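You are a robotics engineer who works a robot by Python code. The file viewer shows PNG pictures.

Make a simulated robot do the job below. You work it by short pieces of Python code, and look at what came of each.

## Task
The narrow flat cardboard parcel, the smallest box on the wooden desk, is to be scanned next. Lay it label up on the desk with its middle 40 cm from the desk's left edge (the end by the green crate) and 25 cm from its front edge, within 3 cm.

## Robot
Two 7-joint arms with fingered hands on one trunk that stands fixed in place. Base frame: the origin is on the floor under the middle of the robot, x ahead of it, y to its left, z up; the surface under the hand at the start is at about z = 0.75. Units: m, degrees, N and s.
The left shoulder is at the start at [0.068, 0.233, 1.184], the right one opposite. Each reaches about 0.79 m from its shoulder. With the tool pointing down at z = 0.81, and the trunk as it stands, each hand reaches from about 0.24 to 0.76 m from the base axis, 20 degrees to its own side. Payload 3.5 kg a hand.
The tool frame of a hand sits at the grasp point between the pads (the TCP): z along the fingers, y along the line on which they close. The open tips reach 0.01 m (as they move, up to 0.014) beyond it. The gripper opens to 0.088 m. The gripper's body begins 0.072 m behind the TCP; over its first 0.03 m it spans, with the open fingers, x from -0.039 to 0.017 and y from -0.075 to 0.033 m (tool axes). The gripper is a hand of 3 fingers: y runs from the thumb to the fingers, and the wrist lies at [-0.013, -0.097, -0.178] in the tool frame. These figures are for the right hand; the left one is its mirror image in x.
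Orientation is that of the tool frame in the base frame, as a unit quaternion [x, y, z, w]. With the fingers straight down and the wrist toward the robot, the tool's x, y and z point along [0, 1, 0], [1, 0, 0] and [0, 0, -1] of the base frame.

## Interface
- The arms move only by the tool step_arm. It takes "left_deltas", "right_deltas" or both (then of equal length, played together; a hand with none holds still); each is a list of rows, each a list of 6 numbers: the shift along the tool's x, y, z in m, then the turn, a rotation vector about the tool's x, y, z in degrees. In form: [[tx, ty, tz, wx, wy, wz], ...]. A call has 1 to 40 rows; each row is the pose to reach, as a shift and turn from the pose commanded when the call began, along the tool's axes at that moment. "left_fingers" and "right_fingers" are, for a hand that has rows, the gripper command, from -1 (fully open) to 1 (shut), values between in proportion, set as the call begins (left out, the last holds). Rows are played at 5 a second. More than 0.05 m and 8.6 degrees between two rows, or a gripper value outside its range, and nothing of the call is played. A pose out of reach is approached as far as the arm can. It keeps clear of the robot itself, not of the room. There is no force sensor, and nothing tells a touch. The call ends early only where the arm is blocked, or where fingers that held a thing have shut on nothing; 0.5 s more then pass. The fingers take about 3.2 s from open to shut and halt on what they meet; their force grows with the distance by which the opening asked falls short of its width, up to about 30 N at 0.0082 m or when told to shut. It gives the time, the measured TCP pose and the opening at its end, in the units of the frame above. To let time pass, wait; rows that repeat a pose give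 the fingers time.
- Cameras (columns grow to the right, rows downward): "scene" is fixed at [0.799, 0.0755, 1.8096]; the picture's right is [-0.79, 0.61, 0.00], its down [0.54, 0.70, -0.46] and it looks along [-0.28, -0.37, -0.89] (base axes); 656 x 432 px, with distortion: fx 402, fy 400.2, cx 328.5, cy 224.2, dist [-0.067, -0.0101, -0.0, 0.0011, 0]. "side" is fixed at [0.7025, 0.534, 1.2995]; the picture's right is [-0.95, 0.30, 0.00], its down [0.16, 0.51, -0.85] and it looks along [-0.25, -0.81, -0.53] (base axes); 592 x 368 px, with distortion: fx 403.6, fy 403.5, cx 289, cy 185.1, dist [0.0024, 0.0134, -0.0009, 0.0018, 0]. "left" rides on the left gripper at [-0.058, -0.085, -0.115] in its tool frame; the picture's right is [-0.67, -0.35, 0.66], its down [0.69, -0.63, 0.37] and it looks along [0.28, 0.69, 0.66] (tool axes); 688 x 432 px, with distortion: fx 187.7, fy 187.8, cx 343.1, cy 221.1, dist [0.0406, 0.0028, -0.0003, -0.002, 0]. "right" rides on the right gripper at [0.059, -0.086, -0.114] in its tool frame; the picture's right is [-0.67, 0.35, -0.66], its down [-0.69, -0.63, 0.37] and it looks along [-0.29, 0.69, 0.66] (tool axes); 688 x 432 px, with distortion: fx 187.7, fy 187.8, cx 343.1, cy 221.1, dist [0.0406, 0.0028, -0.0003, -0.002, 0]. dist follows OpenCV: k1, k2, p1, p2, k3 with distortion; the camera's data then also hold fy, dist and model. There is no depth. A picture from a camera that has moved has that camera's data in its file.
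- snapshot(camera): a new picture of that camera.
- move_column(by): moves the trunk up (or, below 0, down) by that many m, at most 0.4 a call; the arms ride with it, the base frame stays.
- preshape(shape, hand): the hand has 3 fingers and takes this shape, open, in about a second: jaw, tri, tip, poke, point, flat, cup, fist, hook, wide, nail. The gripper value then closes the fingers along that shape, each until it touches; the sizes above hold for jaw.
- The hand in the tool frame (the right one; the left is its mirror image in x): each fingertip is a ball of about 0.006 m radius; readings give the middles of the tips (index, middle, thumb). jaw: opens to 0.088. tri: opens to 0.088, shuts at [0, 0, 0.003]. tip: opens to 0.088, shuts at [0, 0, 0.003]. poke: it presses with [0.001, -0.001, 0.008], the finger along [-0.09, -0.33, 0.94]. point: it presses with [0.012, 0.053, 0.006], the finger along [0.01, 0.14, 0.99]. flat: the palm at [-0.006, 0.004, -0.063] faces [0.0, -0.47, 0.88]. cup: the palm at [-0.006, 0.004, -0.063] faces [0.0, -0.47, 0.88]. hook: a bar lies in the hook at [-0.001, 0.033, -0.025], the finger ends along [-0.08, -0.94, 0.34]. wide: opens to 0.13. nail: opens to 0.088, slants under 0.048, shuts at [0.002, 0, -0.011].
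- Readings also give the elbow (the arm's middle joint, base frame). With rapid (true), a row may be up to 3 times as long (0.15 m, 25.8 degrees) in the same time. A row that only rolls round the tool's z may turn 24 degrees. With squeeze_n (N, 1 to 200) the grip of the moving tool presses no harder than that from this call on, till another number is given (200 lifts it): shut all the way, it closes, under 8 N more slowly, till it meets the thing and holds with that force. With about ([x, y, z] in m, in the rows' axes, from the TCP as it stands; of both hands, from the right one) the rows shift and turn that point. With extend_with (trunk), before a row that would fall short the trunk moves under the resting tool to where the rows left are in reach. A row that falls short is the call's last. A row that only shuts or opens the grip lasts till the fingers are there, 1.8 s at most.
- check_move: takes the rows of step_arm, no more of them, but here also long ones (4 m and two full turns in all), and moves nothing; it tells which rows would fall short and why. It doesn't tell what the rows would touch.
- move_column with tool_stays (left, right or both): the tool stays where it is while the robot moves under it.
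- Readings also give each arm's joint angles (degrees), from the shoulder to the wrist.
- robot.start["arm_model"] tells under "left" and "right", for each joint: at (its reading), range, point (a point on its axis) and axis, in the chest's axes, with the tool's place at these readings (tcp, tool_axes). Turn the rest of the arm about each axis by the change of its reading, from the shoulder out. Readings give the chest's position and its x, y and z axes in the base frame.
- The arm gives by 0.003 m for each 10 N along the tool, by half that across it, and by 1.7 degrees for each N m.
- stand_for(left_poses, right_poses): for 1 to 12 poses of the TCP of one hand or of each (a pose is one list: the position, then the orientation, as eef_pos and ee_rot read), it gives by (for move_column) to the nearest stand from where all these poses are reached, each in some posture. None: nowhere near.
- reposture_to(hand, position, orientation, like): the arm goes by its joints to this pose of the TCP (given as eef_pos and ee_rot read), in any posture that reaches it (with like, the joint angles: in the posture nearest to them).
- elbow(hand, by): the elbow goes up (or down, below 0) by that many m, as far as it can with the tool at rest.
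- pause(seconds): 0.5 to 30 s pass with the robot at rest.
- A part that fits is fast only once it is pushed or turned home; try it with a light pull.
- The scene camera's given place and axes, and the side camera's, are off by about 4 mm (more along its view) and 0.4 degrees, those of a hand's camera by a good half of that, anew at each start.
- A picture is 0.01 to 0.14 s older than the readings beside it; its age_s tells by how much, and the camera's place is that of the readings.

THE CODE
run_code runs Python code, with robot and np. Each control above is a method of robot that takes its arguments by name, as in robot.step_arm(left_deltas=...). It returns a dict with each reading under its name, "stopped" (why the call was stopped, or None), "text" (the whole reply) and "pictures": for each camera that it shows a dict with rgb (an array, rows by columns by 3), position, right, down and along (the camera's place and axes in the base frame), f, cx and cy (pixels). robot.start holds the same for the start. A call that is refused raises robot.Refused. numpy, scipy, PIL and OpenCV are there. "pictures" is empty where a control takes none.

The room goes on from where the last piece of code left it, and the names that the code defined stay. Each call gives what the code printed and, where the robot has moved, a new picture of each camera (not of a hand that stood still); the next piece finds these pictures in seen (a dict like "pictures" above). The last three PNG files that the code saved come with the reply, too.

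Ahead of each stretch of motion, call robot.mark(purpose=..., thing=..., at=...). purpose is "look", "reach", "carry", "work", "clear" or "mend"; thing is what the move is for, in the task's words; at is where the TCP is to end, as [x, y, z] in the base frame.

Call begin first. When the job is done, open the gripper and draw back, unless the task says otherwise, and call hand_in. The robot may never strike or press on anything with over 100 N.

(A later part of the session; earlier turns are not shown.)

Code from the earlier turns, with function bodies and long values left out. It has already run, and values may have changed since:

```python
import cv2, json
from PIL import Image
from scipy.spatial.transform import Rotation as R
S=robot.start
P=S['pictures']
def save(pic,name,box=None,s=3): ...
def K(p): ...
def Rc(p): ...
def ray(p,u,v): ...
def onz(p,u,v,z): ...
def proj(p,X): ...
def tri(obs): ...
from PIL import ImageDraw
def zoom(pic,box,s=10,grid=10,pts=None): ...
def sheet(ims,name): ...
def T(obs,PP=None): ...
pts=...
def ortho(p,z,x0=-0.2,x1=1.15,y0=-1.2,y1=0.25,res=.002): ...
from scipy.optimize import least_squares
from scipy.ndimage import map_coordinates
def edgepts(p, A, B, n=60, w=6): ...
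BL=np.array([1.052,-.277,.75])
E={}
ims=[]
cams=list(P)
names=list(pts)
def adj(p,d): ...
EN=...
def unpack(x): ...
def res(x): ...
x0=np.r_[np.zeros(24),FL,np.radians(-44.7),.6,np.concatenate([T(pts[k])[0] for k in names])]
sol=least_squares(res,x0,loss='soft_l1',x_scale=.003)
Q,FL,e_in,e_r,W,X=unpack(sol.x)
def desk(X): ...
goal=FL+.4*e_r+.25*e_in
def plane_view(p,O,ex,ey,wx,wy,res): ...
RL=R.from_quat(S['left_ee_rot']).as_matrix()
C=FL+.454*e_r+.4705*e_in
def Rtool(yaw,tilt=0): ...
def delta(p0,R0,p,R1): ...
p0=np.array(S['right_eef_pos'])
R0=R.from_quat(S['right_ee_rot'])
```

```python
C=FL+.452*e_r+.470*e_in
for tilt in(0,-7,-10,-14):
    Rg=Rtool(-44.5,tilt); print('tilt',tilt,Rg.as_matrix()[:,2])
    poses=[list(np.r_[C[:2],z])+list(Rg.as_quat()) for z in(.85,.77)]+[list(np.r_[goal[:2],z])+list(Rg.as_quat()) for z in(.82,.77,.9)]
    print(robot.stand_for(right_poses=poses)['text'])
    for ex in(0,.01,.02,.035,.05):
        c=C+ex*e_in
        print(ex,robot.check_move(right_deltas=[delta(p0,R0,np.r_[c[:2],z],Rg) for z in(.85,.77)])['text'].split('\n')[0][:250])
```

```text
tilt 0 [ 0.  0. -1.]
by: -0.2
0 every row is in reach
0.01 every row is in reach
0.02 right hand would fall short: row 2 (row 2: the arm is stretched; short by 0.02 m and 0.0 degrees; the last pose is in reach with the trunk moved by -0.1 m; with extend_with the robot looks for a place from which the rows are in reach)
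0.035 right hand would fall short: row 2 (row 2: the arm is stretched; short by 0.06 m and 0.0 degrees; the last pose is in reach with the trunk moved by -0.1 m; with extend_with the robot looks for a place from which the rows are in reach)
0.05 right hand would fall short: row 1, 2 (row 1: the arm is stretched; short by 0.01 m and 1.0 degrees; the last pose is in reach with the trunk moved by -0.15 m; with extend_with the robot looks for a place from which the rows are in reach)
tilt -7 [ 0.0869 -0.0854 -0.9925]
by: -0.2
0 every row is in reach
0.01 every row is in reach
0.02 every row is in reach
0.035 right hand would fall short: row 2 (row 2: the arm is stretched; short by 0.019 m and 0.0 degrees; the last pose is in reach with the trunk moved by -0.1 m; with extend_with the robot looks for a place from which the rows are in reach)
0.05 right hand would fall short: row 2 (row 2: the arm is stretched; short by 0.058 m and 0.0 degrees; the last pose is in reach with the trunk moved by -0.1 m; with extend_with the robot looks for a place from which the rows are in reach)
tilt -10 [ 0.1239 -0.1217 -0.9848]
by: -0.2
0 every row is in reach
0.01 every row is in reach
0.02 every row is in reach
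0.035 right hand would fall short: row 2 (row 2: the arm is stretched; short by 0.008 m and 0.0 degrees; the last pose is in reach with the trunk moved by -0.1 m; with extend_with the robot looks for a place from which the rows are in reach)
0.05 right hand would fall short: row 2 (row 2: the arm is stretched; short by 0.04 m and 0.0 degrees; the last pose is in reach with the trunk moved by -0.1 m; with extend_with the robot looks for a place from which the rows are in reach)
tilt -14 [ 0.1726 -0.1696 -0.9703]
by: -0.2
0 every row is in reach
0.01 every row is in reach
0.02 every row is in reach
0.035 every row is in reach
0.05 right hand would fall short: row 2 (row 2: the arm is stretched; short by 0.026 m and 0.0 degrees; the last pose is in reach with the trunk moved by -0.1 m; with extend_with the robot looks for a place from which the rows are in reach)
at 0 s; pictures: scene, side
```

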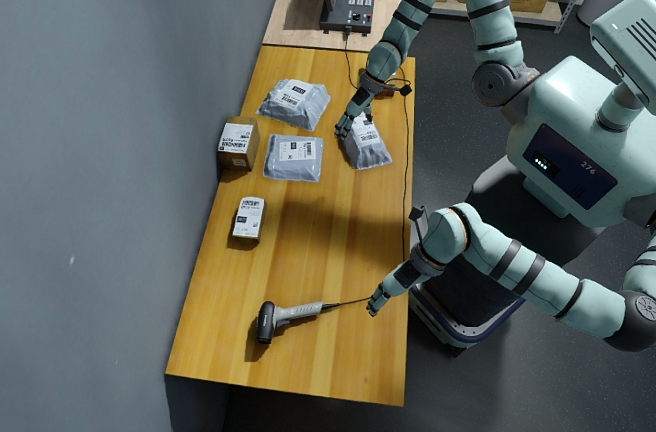

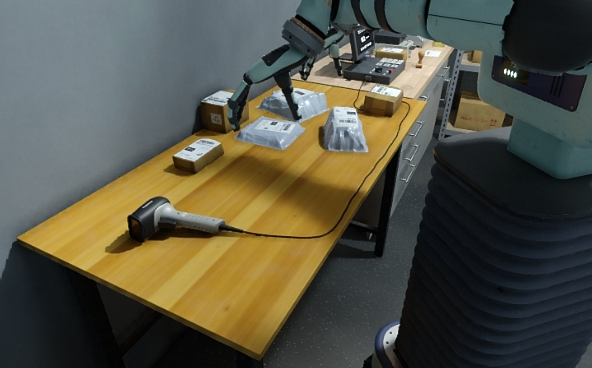

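```python
from scipy.spatial.transform import Slerp
from math import comb
def bez(cp,t):
    cp=np.array(cp);n=len(cp)-1;t=np.atleast_1d(t)
    return sum(comb(n,i)*((1-t)**(n-i)*t**i)[:,None]*cp[i] for i in range(n+1))
def ease(n,a=.3):
    t=(np.arange(1000)+.5)/1000;v=np.minimum(1,np.minimum(t,1-t)/a);s=np.r_[0,np.cumsum(v)];s/=s[-1]
    return np.interp(np.arange(1,n+1)/n,np.linspace(0,1,1001),s)
def path(cp,Ra,Rb,n,a=.3):
    tt=np.linspace(0,1,400);X=bez(cp,tt);L=np.r_[0,np.cumsum(np.linalg.norm(np.diff(X,axis=0),axis=1))]
    s=ease(n,a);Xs=bez(cp,np.interp(s*L[-1],L,tt));Rs=Slerp([0,1],R.concatenate([Ra,Rb]))(np.clip(s,0,1))
    return [delta(np.array(cp[0]),Ra,x,r) for x,r in zip(Xs,Rs)],Xs
def show(r):
    for k in('stopped','clock','right_eef_pos','right_ee_rot','right_width','right_fingertips','right_joint angles','right_elbow','left_eef_pos','chest position'): print(k,r.get(k))
    Rr=R.from_quat(r['right_ee_rot']);tp=np.array(r['right_eef_pos'])
    print('tcp desk',desk(tp),'tips desk',[desk(tp+Rr.apply(t)) for t in r['right_fingertips']])
Rg=Rtool(-44.6,-8)
pre=np.r_[C[:2],.83]
rows,Xs=path([p0,p0+[.15,-.02,0],pre+[-.015,.01,.09],pre],R0,Rg,13)
print(np.linalg.norm(np.diff(Xs,axis=0),axis=1).max())
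ck=robot.check_move(right_deltas=rows);print(ck['text'])
if ck['text'].startswith('every row'):
    robot.mark(purpose='reach',thing='narrow flat cardboard parcel',at=[float(C[0]),float(C[1]),.772])
    r=robot.preshape(shape='wide',hand='right');show(r)
    r=robot.step_arm(right_deltas=rows,right_fingers=-.66);show(r)
    cmd=pre.copy()
```

```text
0.04353869276635137
every row is in reach
right fingertips at the last pose, as now bent (base frame): [[0.677, -0.535, 0.837], [0.668, -0.546, 0.836], [0.604, -0.47, 0.824]]
stopped None
clock 0.9
right_eef_pos [0.3044, -0.4455, 0.9837]
right_ee_rot [0.707, 0.707, 0.001, -0.002]
right_width 0.1284
right_fingertips [[0.0051, 0.0678, -0.0098], [-0.0097, 0.0697, -0.0109], [-0.0009, -0.0701, -0.0117]]
right_joint angles [26.1, 143.6, -62.3, 138.1, 7.7, -2.3, 112.1]
right_elbow [0.0265, -0.4418, 1.3853]
left_eef_pos [0.5589, -0.0391, 1.053]
chest position [0.0102, -0.0019, 1.1673]
tcp desk [0.6486 0.1905 0.2342] tips desk [array([0.5971, 0.235 , 0.2439]), array([0.6063, 0.2468, 0.2449]), array([0.6987, 0.1415, 0.246 ])]
stopped None
clock 5.1
right_eef_pos [0.6401, -0.5049, 0.831]
right_ee_rot [0.919, 0.387, 0.028, 0.067]
right_width 0.1072
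right_fingertips [[0.0051, 0.0594, -0.0033], [-0.0089, 0.0605, -0.0025], [0.001, -0.0598, -0.0036]]
right_joint angles [48.3, 50.8, -34.5, 57.1, 41.4, -68.3, 83.2]
right_elbow [0.2562, -0.4314, 1.0404]
left_eef_pos [0.5593, -0.0392, 1.0522]
chest position [0.0105, -0.0011, 1.1669]
tcp desk [0.4537 0.4702 0.0815] tips desk [array([0.4481, 0.5285, 0.0933]), array([0.462 , 0.5298, 0.0927]), array([0.4533, 0.4105, 0.0764])]
at 5 s; pictures: scene, right, side
```

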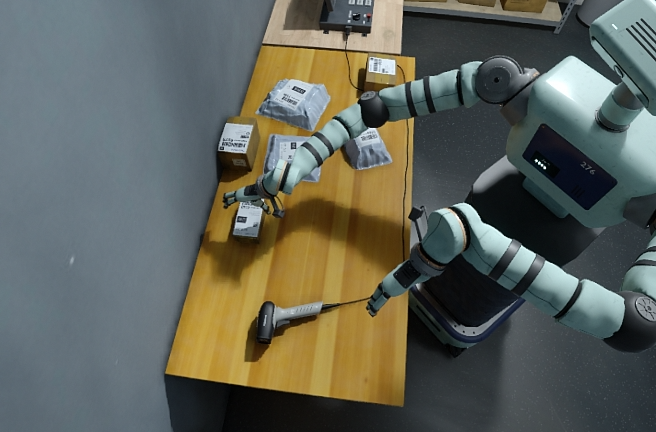

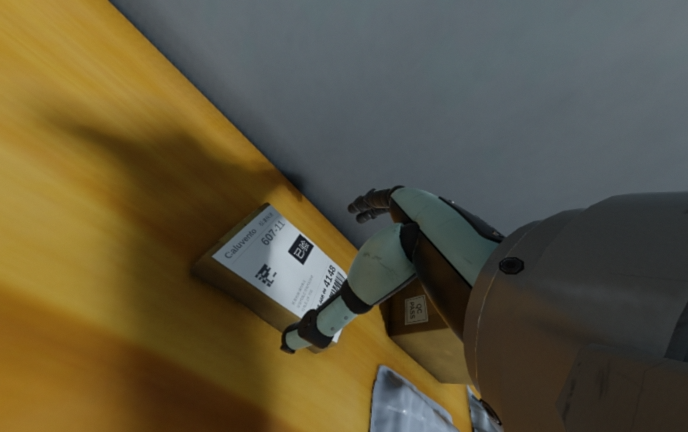

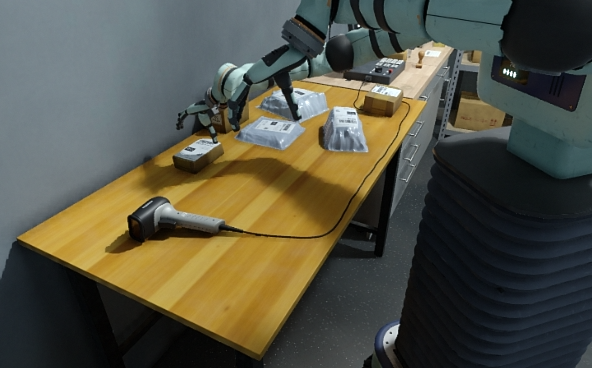

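```python
def fix(pics):
    o={}
    for c,p in pics.items():
        o[c]=adj(p,sol.x[6*cams.index(c):6*cams.index(c)+6]) if c in('scene','side') else p
    return o
P1=fix(seen); r1=r
Rr=R.from_quat(r['right_ee_rot']);tp=np.array(r['right_eef_pos']);tips=tp+Rr.apply(r['right_fingertips'])
def D(a,b,h): return FL+a*e_r+b*e_in+[0,0,h]
corn=np.array([D(a,b,h) for a in(.383,.521) for b in(.433,.507) for h in(0,.0385)])
allp=np.r_[tips,corn]
zoom(P1['right'],(170,170,400,380),5,20,proj(P1['right'],allp)).save('a.png')
sheet([zoom(P1['scene'],(210,170,300,260),8,10,proj(P1['scene'],allp)),zoom(P1['side'],(160,90,250,180),8,10,proj(P1['side'],allp))],'b.png')
sheet([plane_view(P1['right'],FL+[0,0,.0385],e_r,-e_in,(.36,.55),(-.54,-.40),.0003),plane_view(P1['right'],FL+.433*e_in,e_r,np.array([0,0,-1.]),(.36,.55),(-.07,.03),.0003)],'c.png')
```

```text
at 5 s; pictures: a.png, b.png, c.png
```

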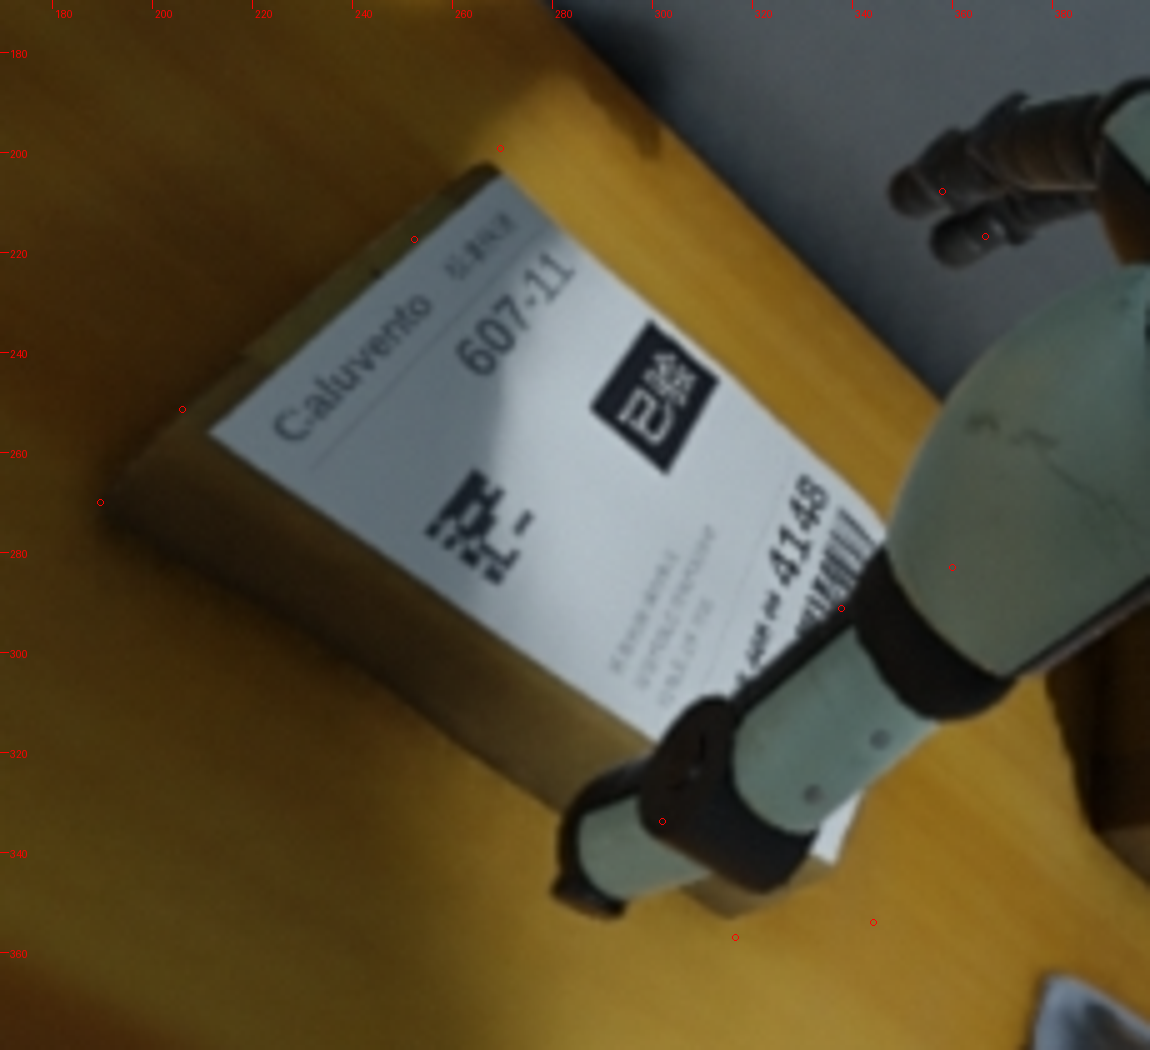

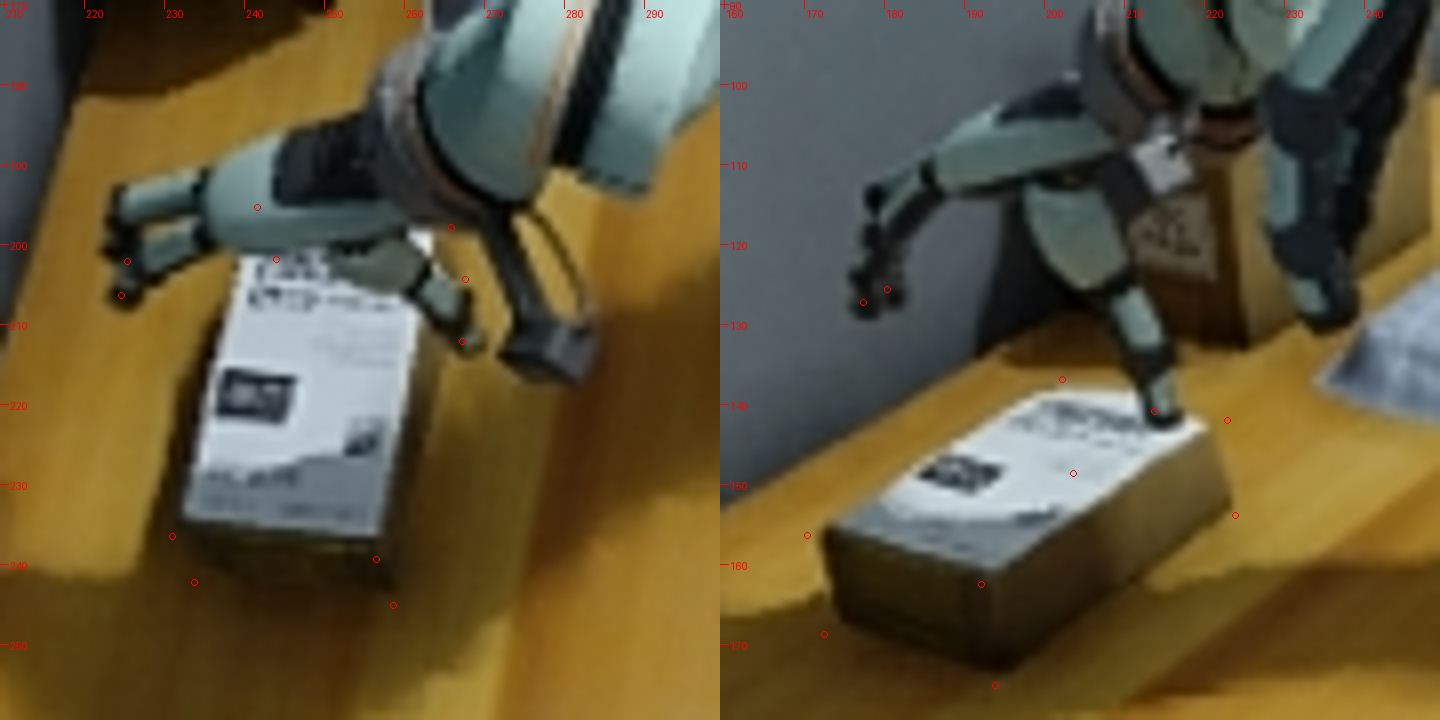

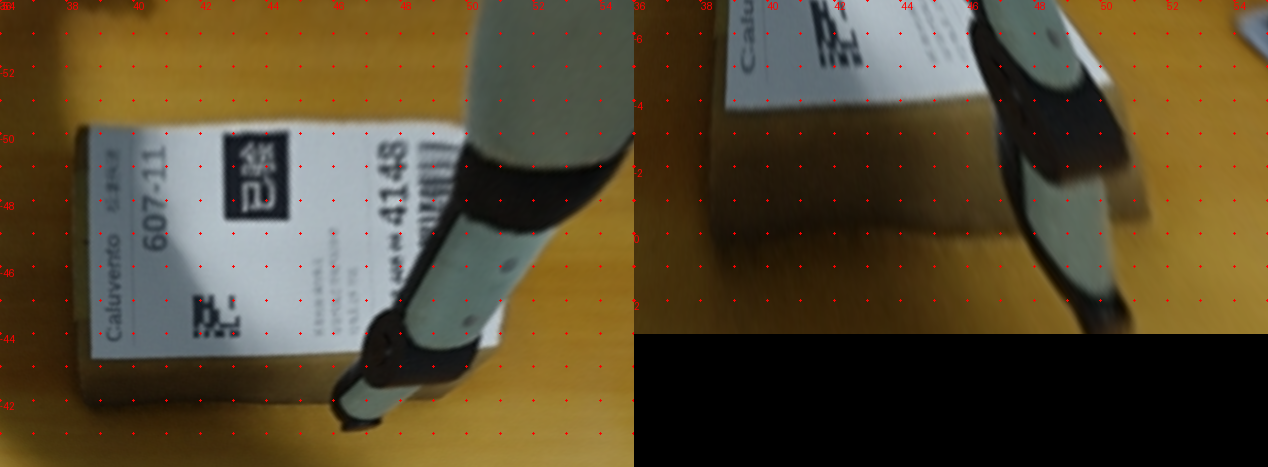

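```python
G=D(.449,.469,.0235)
Rg2=Rtool(-44.0,-8)
rows,Xs=path([tp,G],Rg,Rg2,5)
ck=robot.check_move(right_deltas=rows);print(ck['text'])
if ck['text'].startswith('every row'):
    robot.mark(purpose='reach',thing='narrow flat cardboard parcel',at=G.tolist())
    r=robot.step_arm(right_deltas=rows);show(r)
    if r['stopped'] is None and np.linalg.norm(np.array(r['right_eef_pos'])-G)<.005:
        r=robot.step_arm(right_deltas=[[0]*6],right_fingers=1,squeeze_n=18);show(r)
```

```text
every row is in reach
right fingertips at the last pose, as now bent (base frame): [[0.687, -0.537, 0.785], [0.678, -0.548, 0.784], [0.598, -0.459, 0.769]]
stopped None
clock 6.3
right_eef_pos [0.6433, -0.4996, 0.7739]
right_ee_rot [0.918, 0.391, 0.027, 0.065]
right_width 0.1072
right_fingertips [[0.0051, 0.0594, -0.0033], [-0.0089, 0.0605, -0.0025], [0.001, -0.0598, -0.0036]]
right_joint angles [49.2, 44.4, -37.4, 44.7, 34.9, -56.7, 80.9]
right_elbow [0.2664, -0.4007, 1.022]
left_eef_pos [0.5595, -0.039, 1.0522]
chest position [0.0106, -0.0009, 1.1669]
tcp desk [0.4477 0.4688 0.0244] tips desk [array([0.4416, 0.527 , 0.036 ]), array([0.4555, 0.5285, 0.0354]), array([0.4478, 0.409 , 0.0195])]
stopped None
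clock 8.6
right_eef_pos [0.6434, -0.4995, 0.773]
right_ee_rot [0.918, 0.39, 0.029, 0.066]
right_width 0.0761
right_fingertips [[0.0044, 0.0475, 0.0029], [-0.0086, 0.0423, 0.0038], [0.0007, -0.0409, 0.003]]
right_joint angles [49.1, 44.5, -37.4, 44.8, 34.7, -56.8, 81.1]
right_elbow [0.2672, -0.4019, 1.0227]
left_eef_pos [0.5593, -0.039, 1.0523]
chest position [0.0102, -0.0008, 1.1669]
tcp desk [0.4476 0.4688 0.0235] tips desk [array([0.4424, 0.5161, 0.0274]), array([0.4555, 0.5113, 0.0258]), array([0.4475, 0.4287, 0.0146])]
at 9 s; pictures: scene, right, side
```

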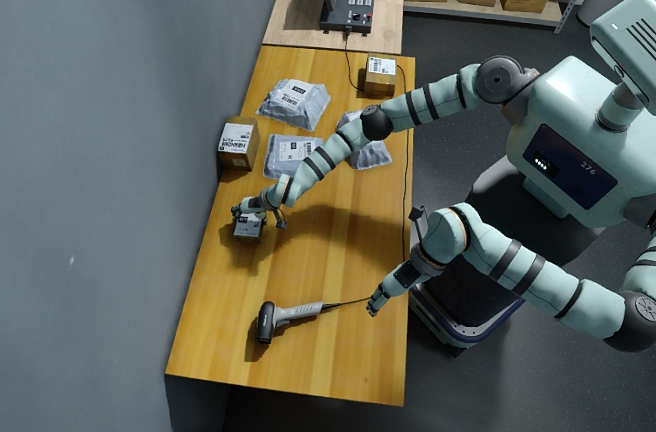

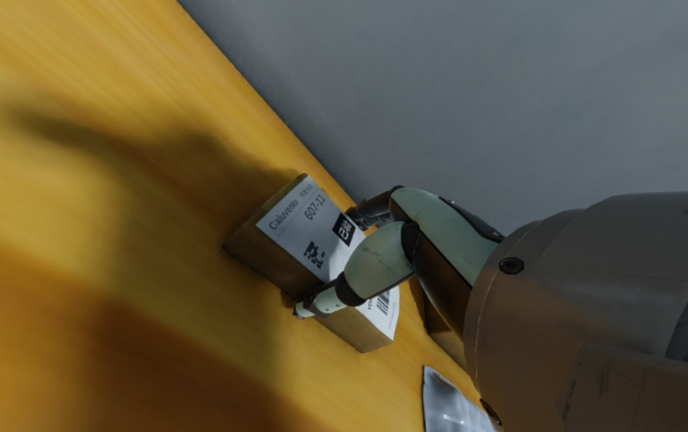

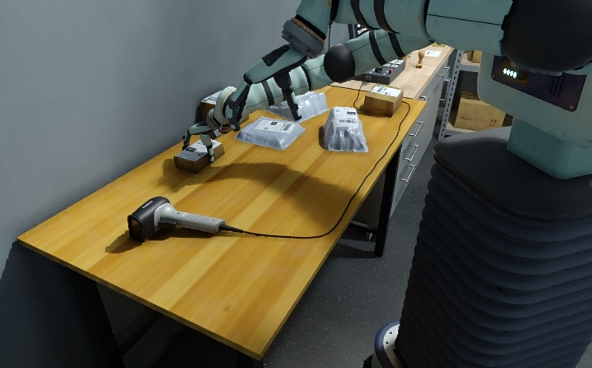

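```python
print(r['text'])
P2=fix(seen); r2=r
Rr=R.from_quat(r['right_ee_rot']);tp=np.array(r['right_eef_pos']);tips=tp+Rr.apply(r['right_fingertips'])
allp=np.r_[tips,corn]
zoom(P2['right'],(200,150,430,370),5,20,proj(P2['right'],allp)).save('a.png')
sheet([zoom(P2['scene'],(210,170,300,260),8,10,proj(P2['scene'],allp)),zoom(P2['side'],(160,100,250,190),8,10,proj(P2['side'],allp))],'b.png')
sheet([plane_view(P2['right'],FL+[0,0,.0385],e_r,-e_in,(.36,.55),(-.54,-.40),.0003),plane_view(P2['right'],FL+.433*e_in,e_r,np.array([0,0,-1.]),(.36,.55),(-.07,.03),.0003)],'c.png')
```

```text
clock: 8.6
left_eef_pos: [0.5593, -0.039, 1.0523]
left_ee_rot: [0.706, 0.708, 0.0, -0.002]
left_width: 0.0877
left_shape: jaw
left_fingertips: [[-0.0048, 0.0492, 0.0022], [0.0088, 0.0498, 0.0034], [-0.0006, -0.05, 0.0008]]
left_joint angles: [104.6, 29.8, -77.6, 85.1, 93.6, -96.5, 109.8]
left_elbow: [0.3651, 0.2439, 1.2407]
right_eef_pos: [0.6434, -0.4995, 0.773]
right_ee_rot: [0.918, 0.39, 0.029, 0.066]
right_width: 0.0761
right_shape: wide
right_fingertips: [[0.0044, 0.0475, 0.0029], [-0.0086, 0.0423, 0.0038], [0.0007, -0.0409, 0.003]]
right_joint angles: [49.1, 44.5, -37.4, 44.8, 34.7, -56.8, 81.1]
right_elbow: [0.2672, -0.4019, 1.0227]
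right joints allow a turn about the tool's z of: [20.0, -30.0]
trunk travel left (down, up): [-0.243, 0.212]
chest position: [0.0102, -0.0008, 1.1669]
chest axes: [[0.9925, 0.0001, -0.1226], [0.0, 1.0, 0.0012], [0.1226, -0.0012, 0.9925]]
at 9 s; pictures: a.png, b.png, c.png
```

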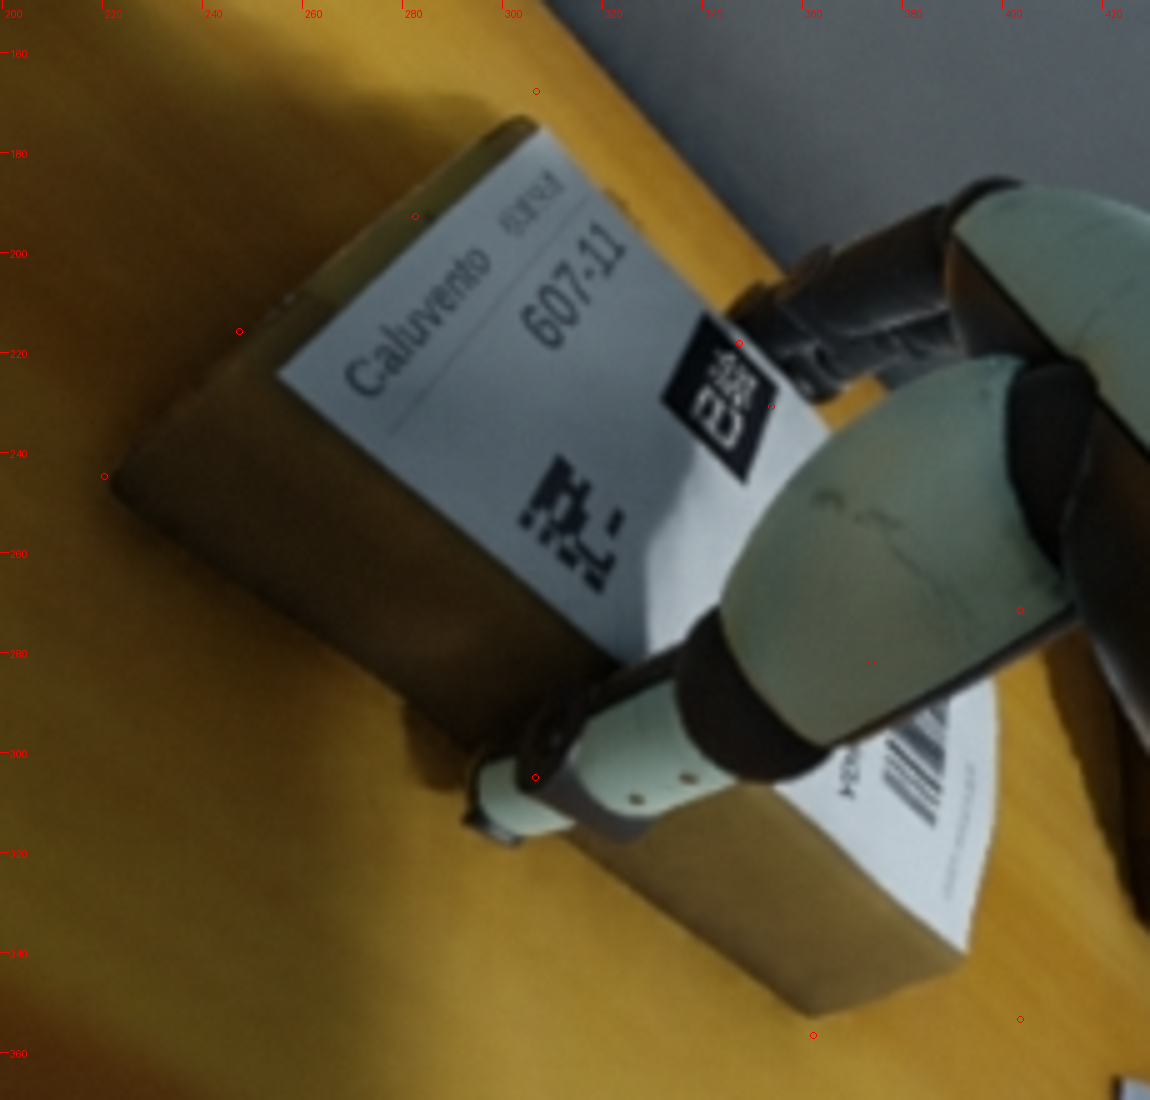

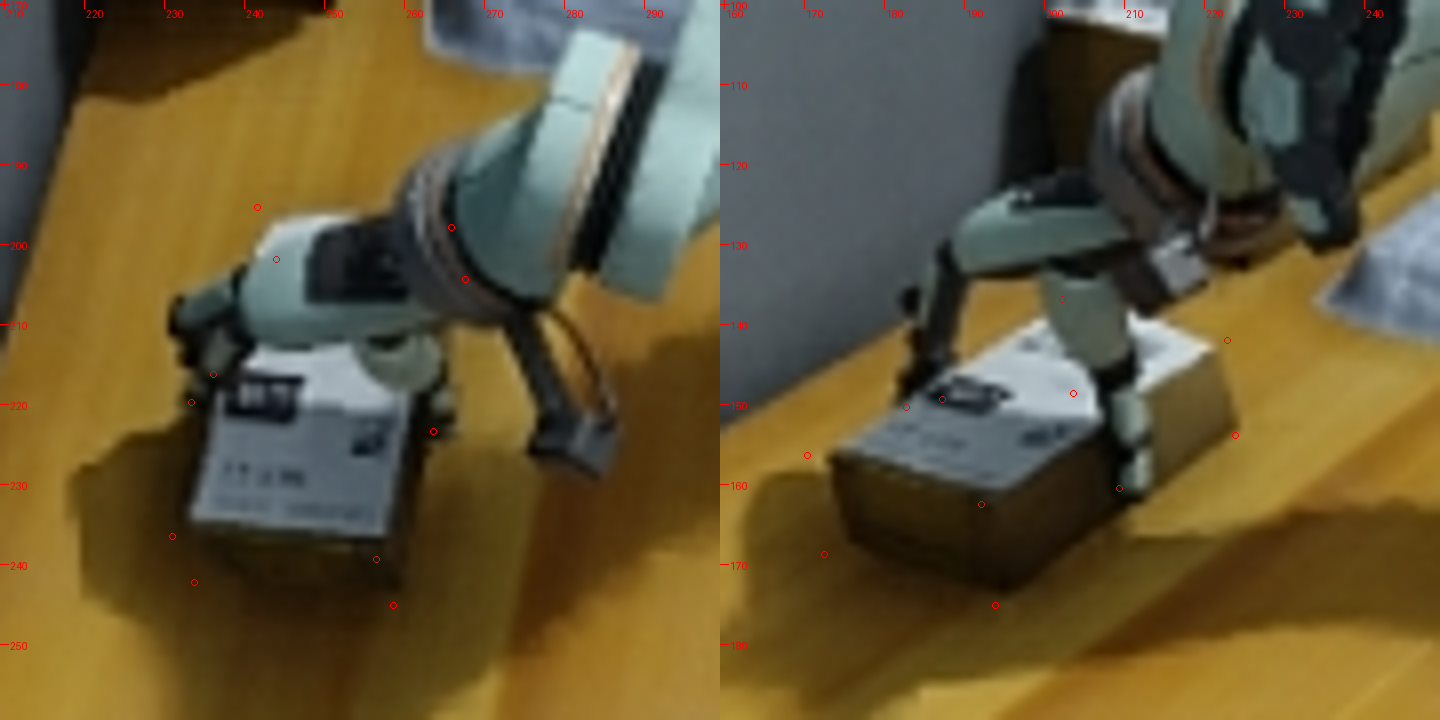

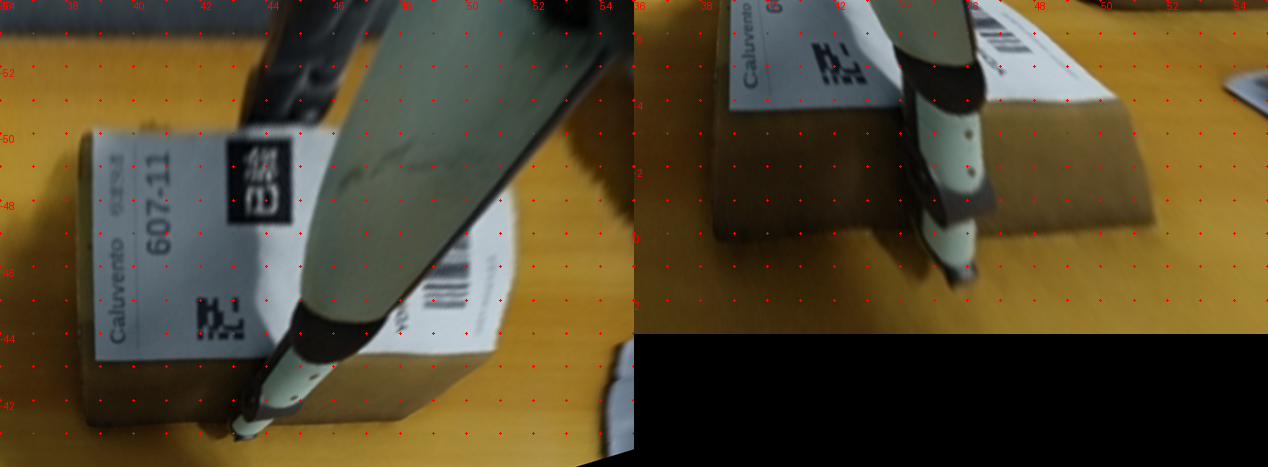

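```python
tg=tp.copy()
Gp=D(.399,.251,0);Gp[2]=tg[2]
hov=Gp+[0,0,.018]
rows,Xs=path([tg,tg+[0,0,.075],hov+[0,0,.055]+.02*e_in,hov],Rg2,Rg2,15,a=.35)
print(np.array([desk(x) for x in Xs]))
ck=robot.check_move(right_deltas=rows);print(ck['text'])
if ck['text'].startswith('every row'):
    robot.mark(purpose='carry',thing='narrow flat cardboard parcel',at=Gp.tolist())
    r=robot.step_arm(right_deltas=rows);show(r)
```

```text
[[0.4476 0.4687 0.026 ]
 [0.4473 0.4675 0.0336]
 [0.446  0.4623 0.0452]
 [0.443  0.4502 0.0579]
 [0.4383 0.4306 0.0689]
 [0.4323 0.4057 0.0765]
 [0.4262 0.3799 0.0804]
 [0.4201 0.3537 0.0814]
 [0.4141 0.3276 0.0796]
 [0.4084 0.302  0.0748]
 [0.4039 0.2806 0.0676]
 [0.4009 0.2653 0.059 ]
 [0.3995 0.256  0.0503]
 [0.399  0.252  0.0438]
 [0.399  0.251  0.0415]]
every row is in reach
right fingertips at the last pose, as now bent (base frame): [[0.559, -0.341, 0.795], [0.545, -0.348, 0.794], [0.493, -0.284, 0.782]]
stopped None
clock 12.2
right_eef_pos [0.5203, -0.3106, 0.7905]
right_ee_rot [0.918, 0.39, 0.028, 0.065]
right_width 0.0756
right_fingertips [[0.0044, 0.0475, 0.0029], [-0.0086, 0.0405, 0.0043], [0.0005, -0.0417, 0.0029]]
right_joint angles [30.4, 41.5, -35.6, 100.3, 37.0, -109.0, 119.9]
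right_elbow [0.1939, -0.4106, 0.9545]
left_eef_pos [0.5594, -0.0391, 1.0524]
chest position [0.0102, -0.0007, 1.1665]
tcp desk [0.4006 0.2482 0.041 ] tips desk [array([0.3955, 0.2956, 0.0448]), array([0.4086, 0.2891, 0.0424]), array([0.4008, 0.2073, 0.0322])]
at 12 s; pictures: scene, right, side
```

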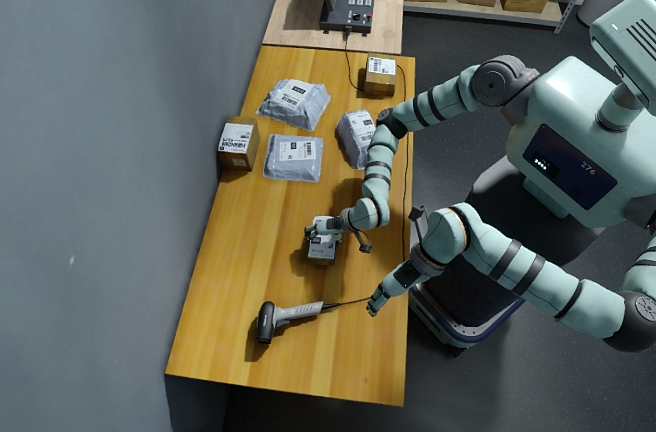

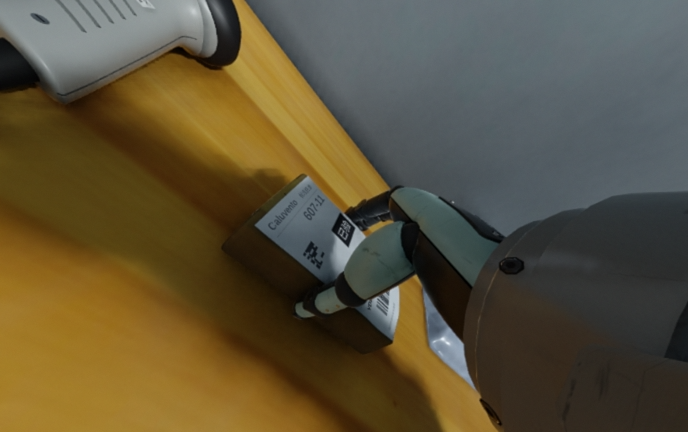

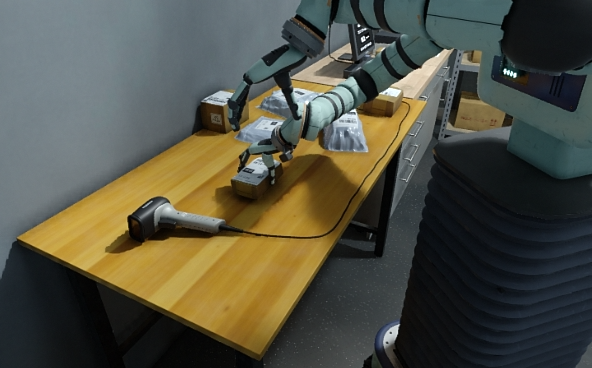

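```python
tp=np.array(r['right_eef_pos'])
end=Gp-[0,0,.001]
rows,Xs=path([tp,end],Rg2,Rg2,4)
robot.mark(purpose='carry',thing='narrow flat cardboard parcel',at=end.tolist())
r=robot.step_arm(right_deltas=rows);show(r)
P3=fix({c:robot.snapshot(camera=c)['pictures'][c] for c in('side','right')})
sheet([zoom(P3['side'],(215,130,305,220),8),zoom(P3['right'],(200,150,430,370),3,20)],'a.png')
```

```text
stopped None
clock 14.0
right_eef_pos [0.5245, -0.3126, 0.7726]
right_ee_rot [0.918, 0.39, 0.029, 0.066]
right_width 0.076
right_fingertips [[0.0044, 0.0475, 0.0029], [-0.0086, 0.0405, 0.0043], [0.0005, -0.0417, 0.0029]]
right_joint angles [30.5, 41.1, -37.2, 97.1, 34.3, -105.0, 119.3]
right_elbow [0.1978, -0.4122, 0.9562]
left_eef_pos [0.5592, -0.039, 1.0526]
chest position [0.0088, -0.0012, 1.1664]
tcp desk [0.3991 0.2526 0.0231] tips desk [array([0.3939, 0.3   , 0.027 ]), array([0.407 , 0.2934, 0.0246]), array([0.3992, 0.2118, 0.0142])]
at 14 s; pictures: scene, right, side, a.png
```

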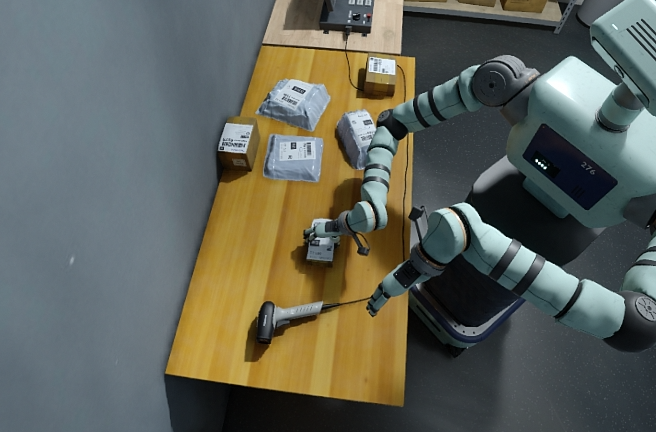

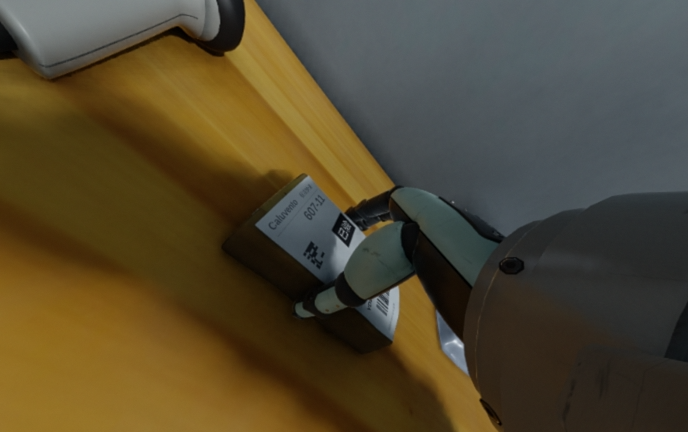

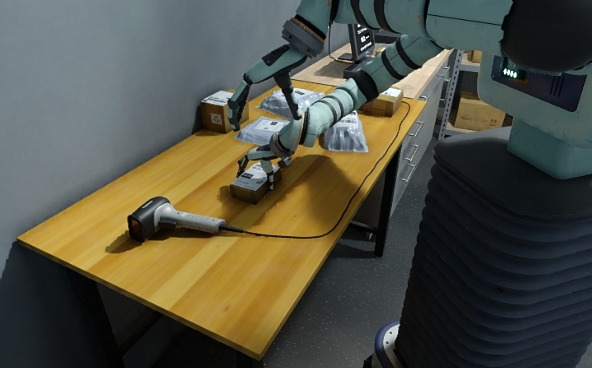

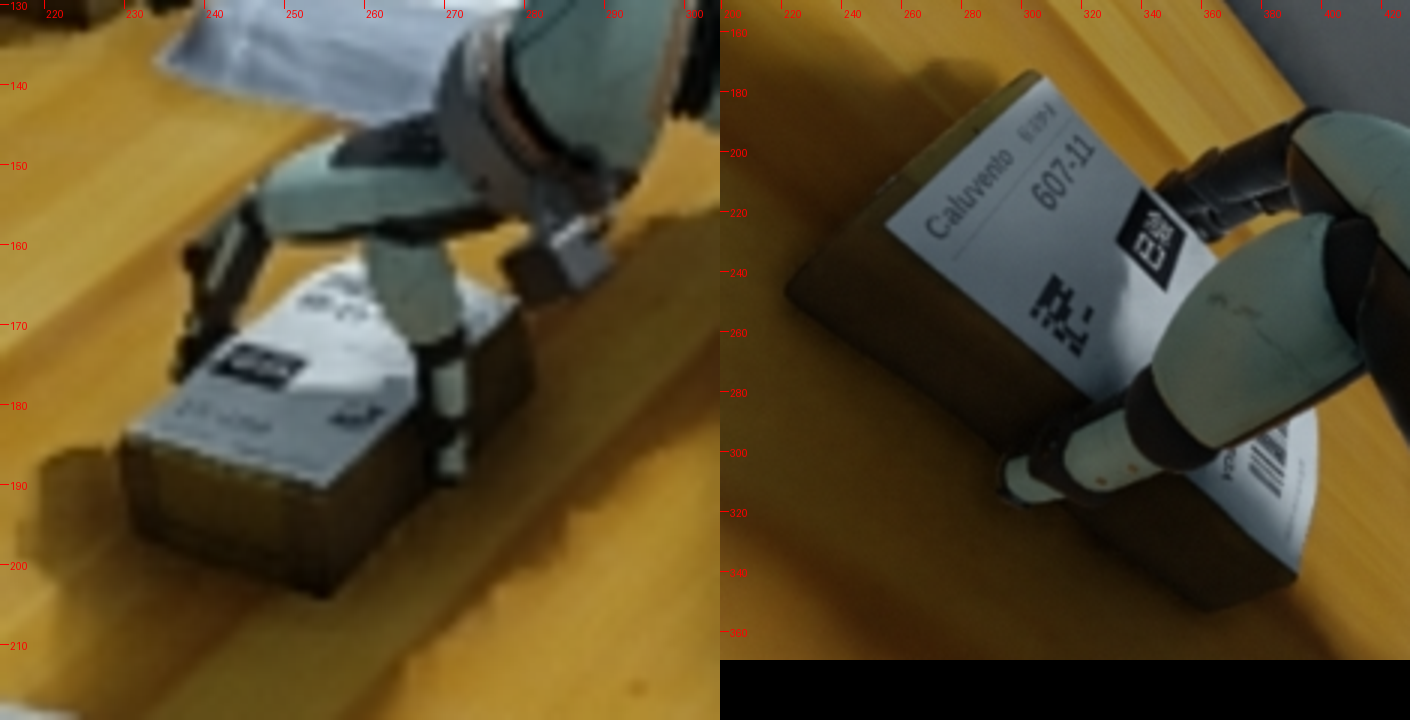

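```python
tp=np.array(r['right_eef_pos'])
out=D(.50,.25,.20)
rows,Xs=path([tp,tp+[0,0,.14],out],Rg2,Rg2,9)
ck=robot.check_move(right_deltas=rows);print(ck['text'])
if ck['text'].startswith('every row'):
    robot.mark(purpose='clear',thing='narrow flat cardboard parcel',at=out.tolist())
    r=robot.step_arm(right_deltas=[[0]*6],right_fingers=-.7);show(r)
    if r['right_width']>.1:
        r=robot.step_arm(right_deltas=rows,right_fingers=-1);show(r)
```

```text
every row is in reach
right fingertips at the last pose, as now bent (base frame): [[0.489, -0.411, 0.953], [0.475, -0.417, 0.951], [0.422, -0.353, 0.941]]
stopped None
clock 15.6
right_eef_pos [0.5249, -0.3139, 0.7732]
right_ee_rot [0.918, 0.391, 0.027, 0.065]
right_width 0.1126
right_fingertips [[0.0052, 0.0612, -0.0046], [-0.0093, 0.062, -0.0045], [-0.0001, -0.0623, -0.0062]]
right_joint angles [30.5, 41.1, -37.2, 96.9, 34.3, -104.8, 119.2]
right_elbow [0.1978, -0.4122, 0.9562]
left_eef_pos [0.5592, -0.0389, 1.0526]
chest position [0.0089, -0.0012, 1.1663]
tcp desk [0.3997 0.2538 0.0237] tips desk [array([0.3934, 0.3137, 0.0368]), array([0.4079, 0.3147, 0.0368]), array([0.401 , 0.1913, 0.0211])]
stopped None
clock 17.7
right_eef_pos [0.4504, -0.3814, 0.9487]
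right_ee_rot [0.918, 0.391, 0.028, 0.065]
right_width 0.1295
right_fingertips [[0.0049, 0.07, -0.0125], [-0.0093, 0.0712, -0.0111], [-0.0006, -0.0696, -0.0134]]
right_joint angles [21.3, 53.1, -7.2, 128.0, 69.4, -138.3, 121.8]
right_elbow [0.1499, -0.4701, 0.9936]
left_eef_pos [0.5592, -0.039, 1.0525]
chest position [0.0085, -0.0016, 1.1661]
tcp desk [0.5001 0.2487 0.1992] tips desk [array([0.494 , 0.3161, 0.2214]), array([0.5082, 0.3178, 0.2202]), array([0.502 , 0.1779, 0.2026])]
at 18 s; pictures: scene, right, side
```

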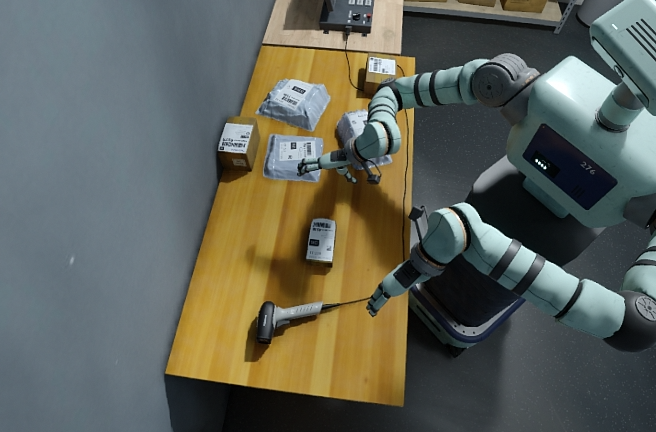

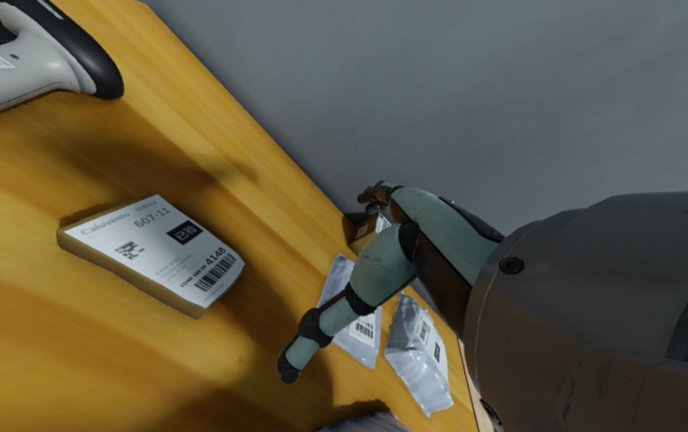

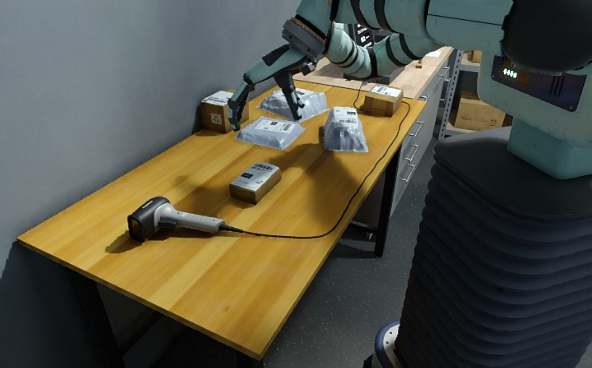

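```python
P4=fix(seen)
sheet([plane_view(P4[c],FL+[0,0,.0385],e_r,-e_in,(.305,.495),(-.325,-.175),.0004) for c in('scene','side','right')],'a.png')
sheet([zoom(P['scene'],(150,0,450,432),2,50),zoom(P4['scene'],(150,0,450,432),2,50)],'b.png')
```

```text
at 18 s; pictures: a.png, b.png
```

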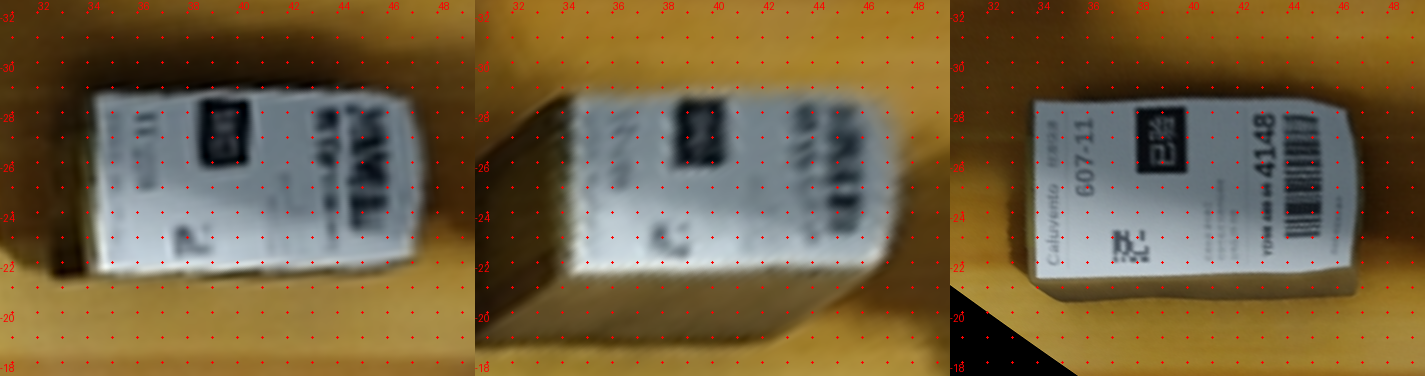

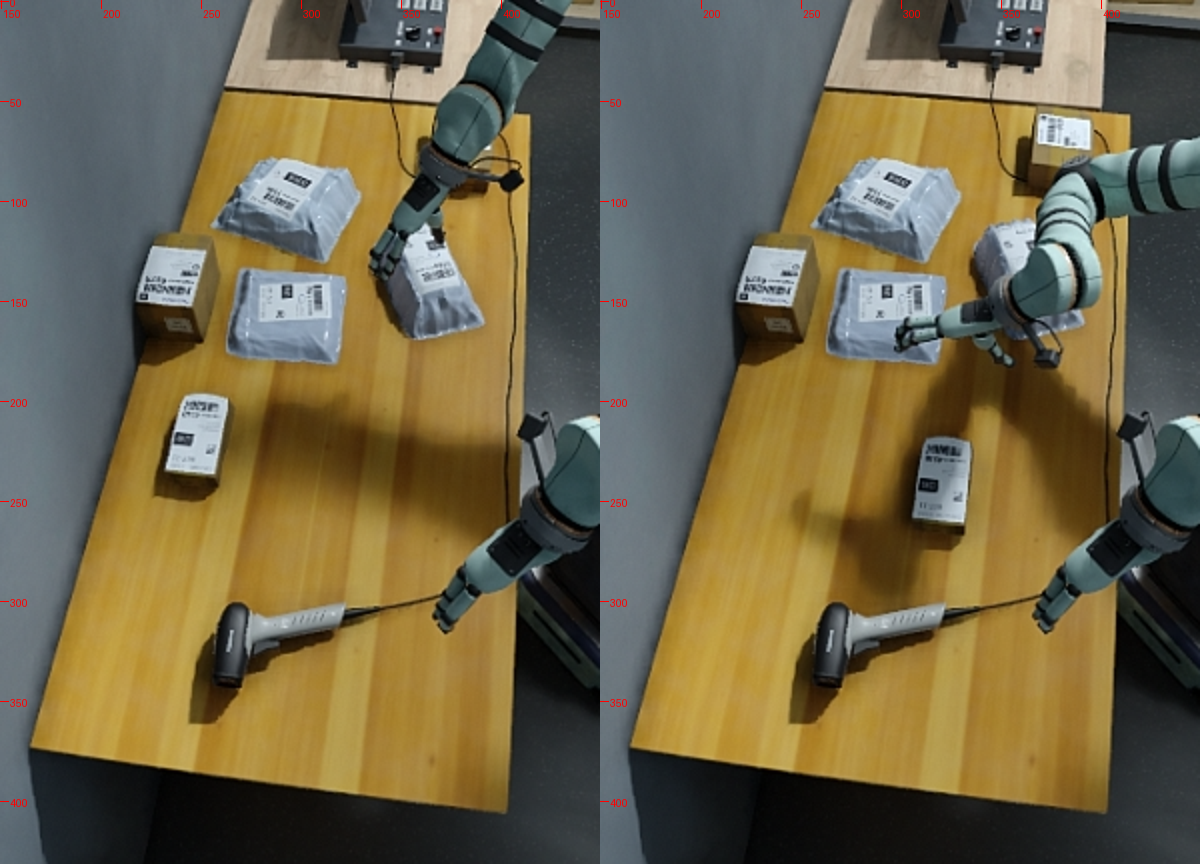

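Request:
hand_in()

```text
Handed in.
```

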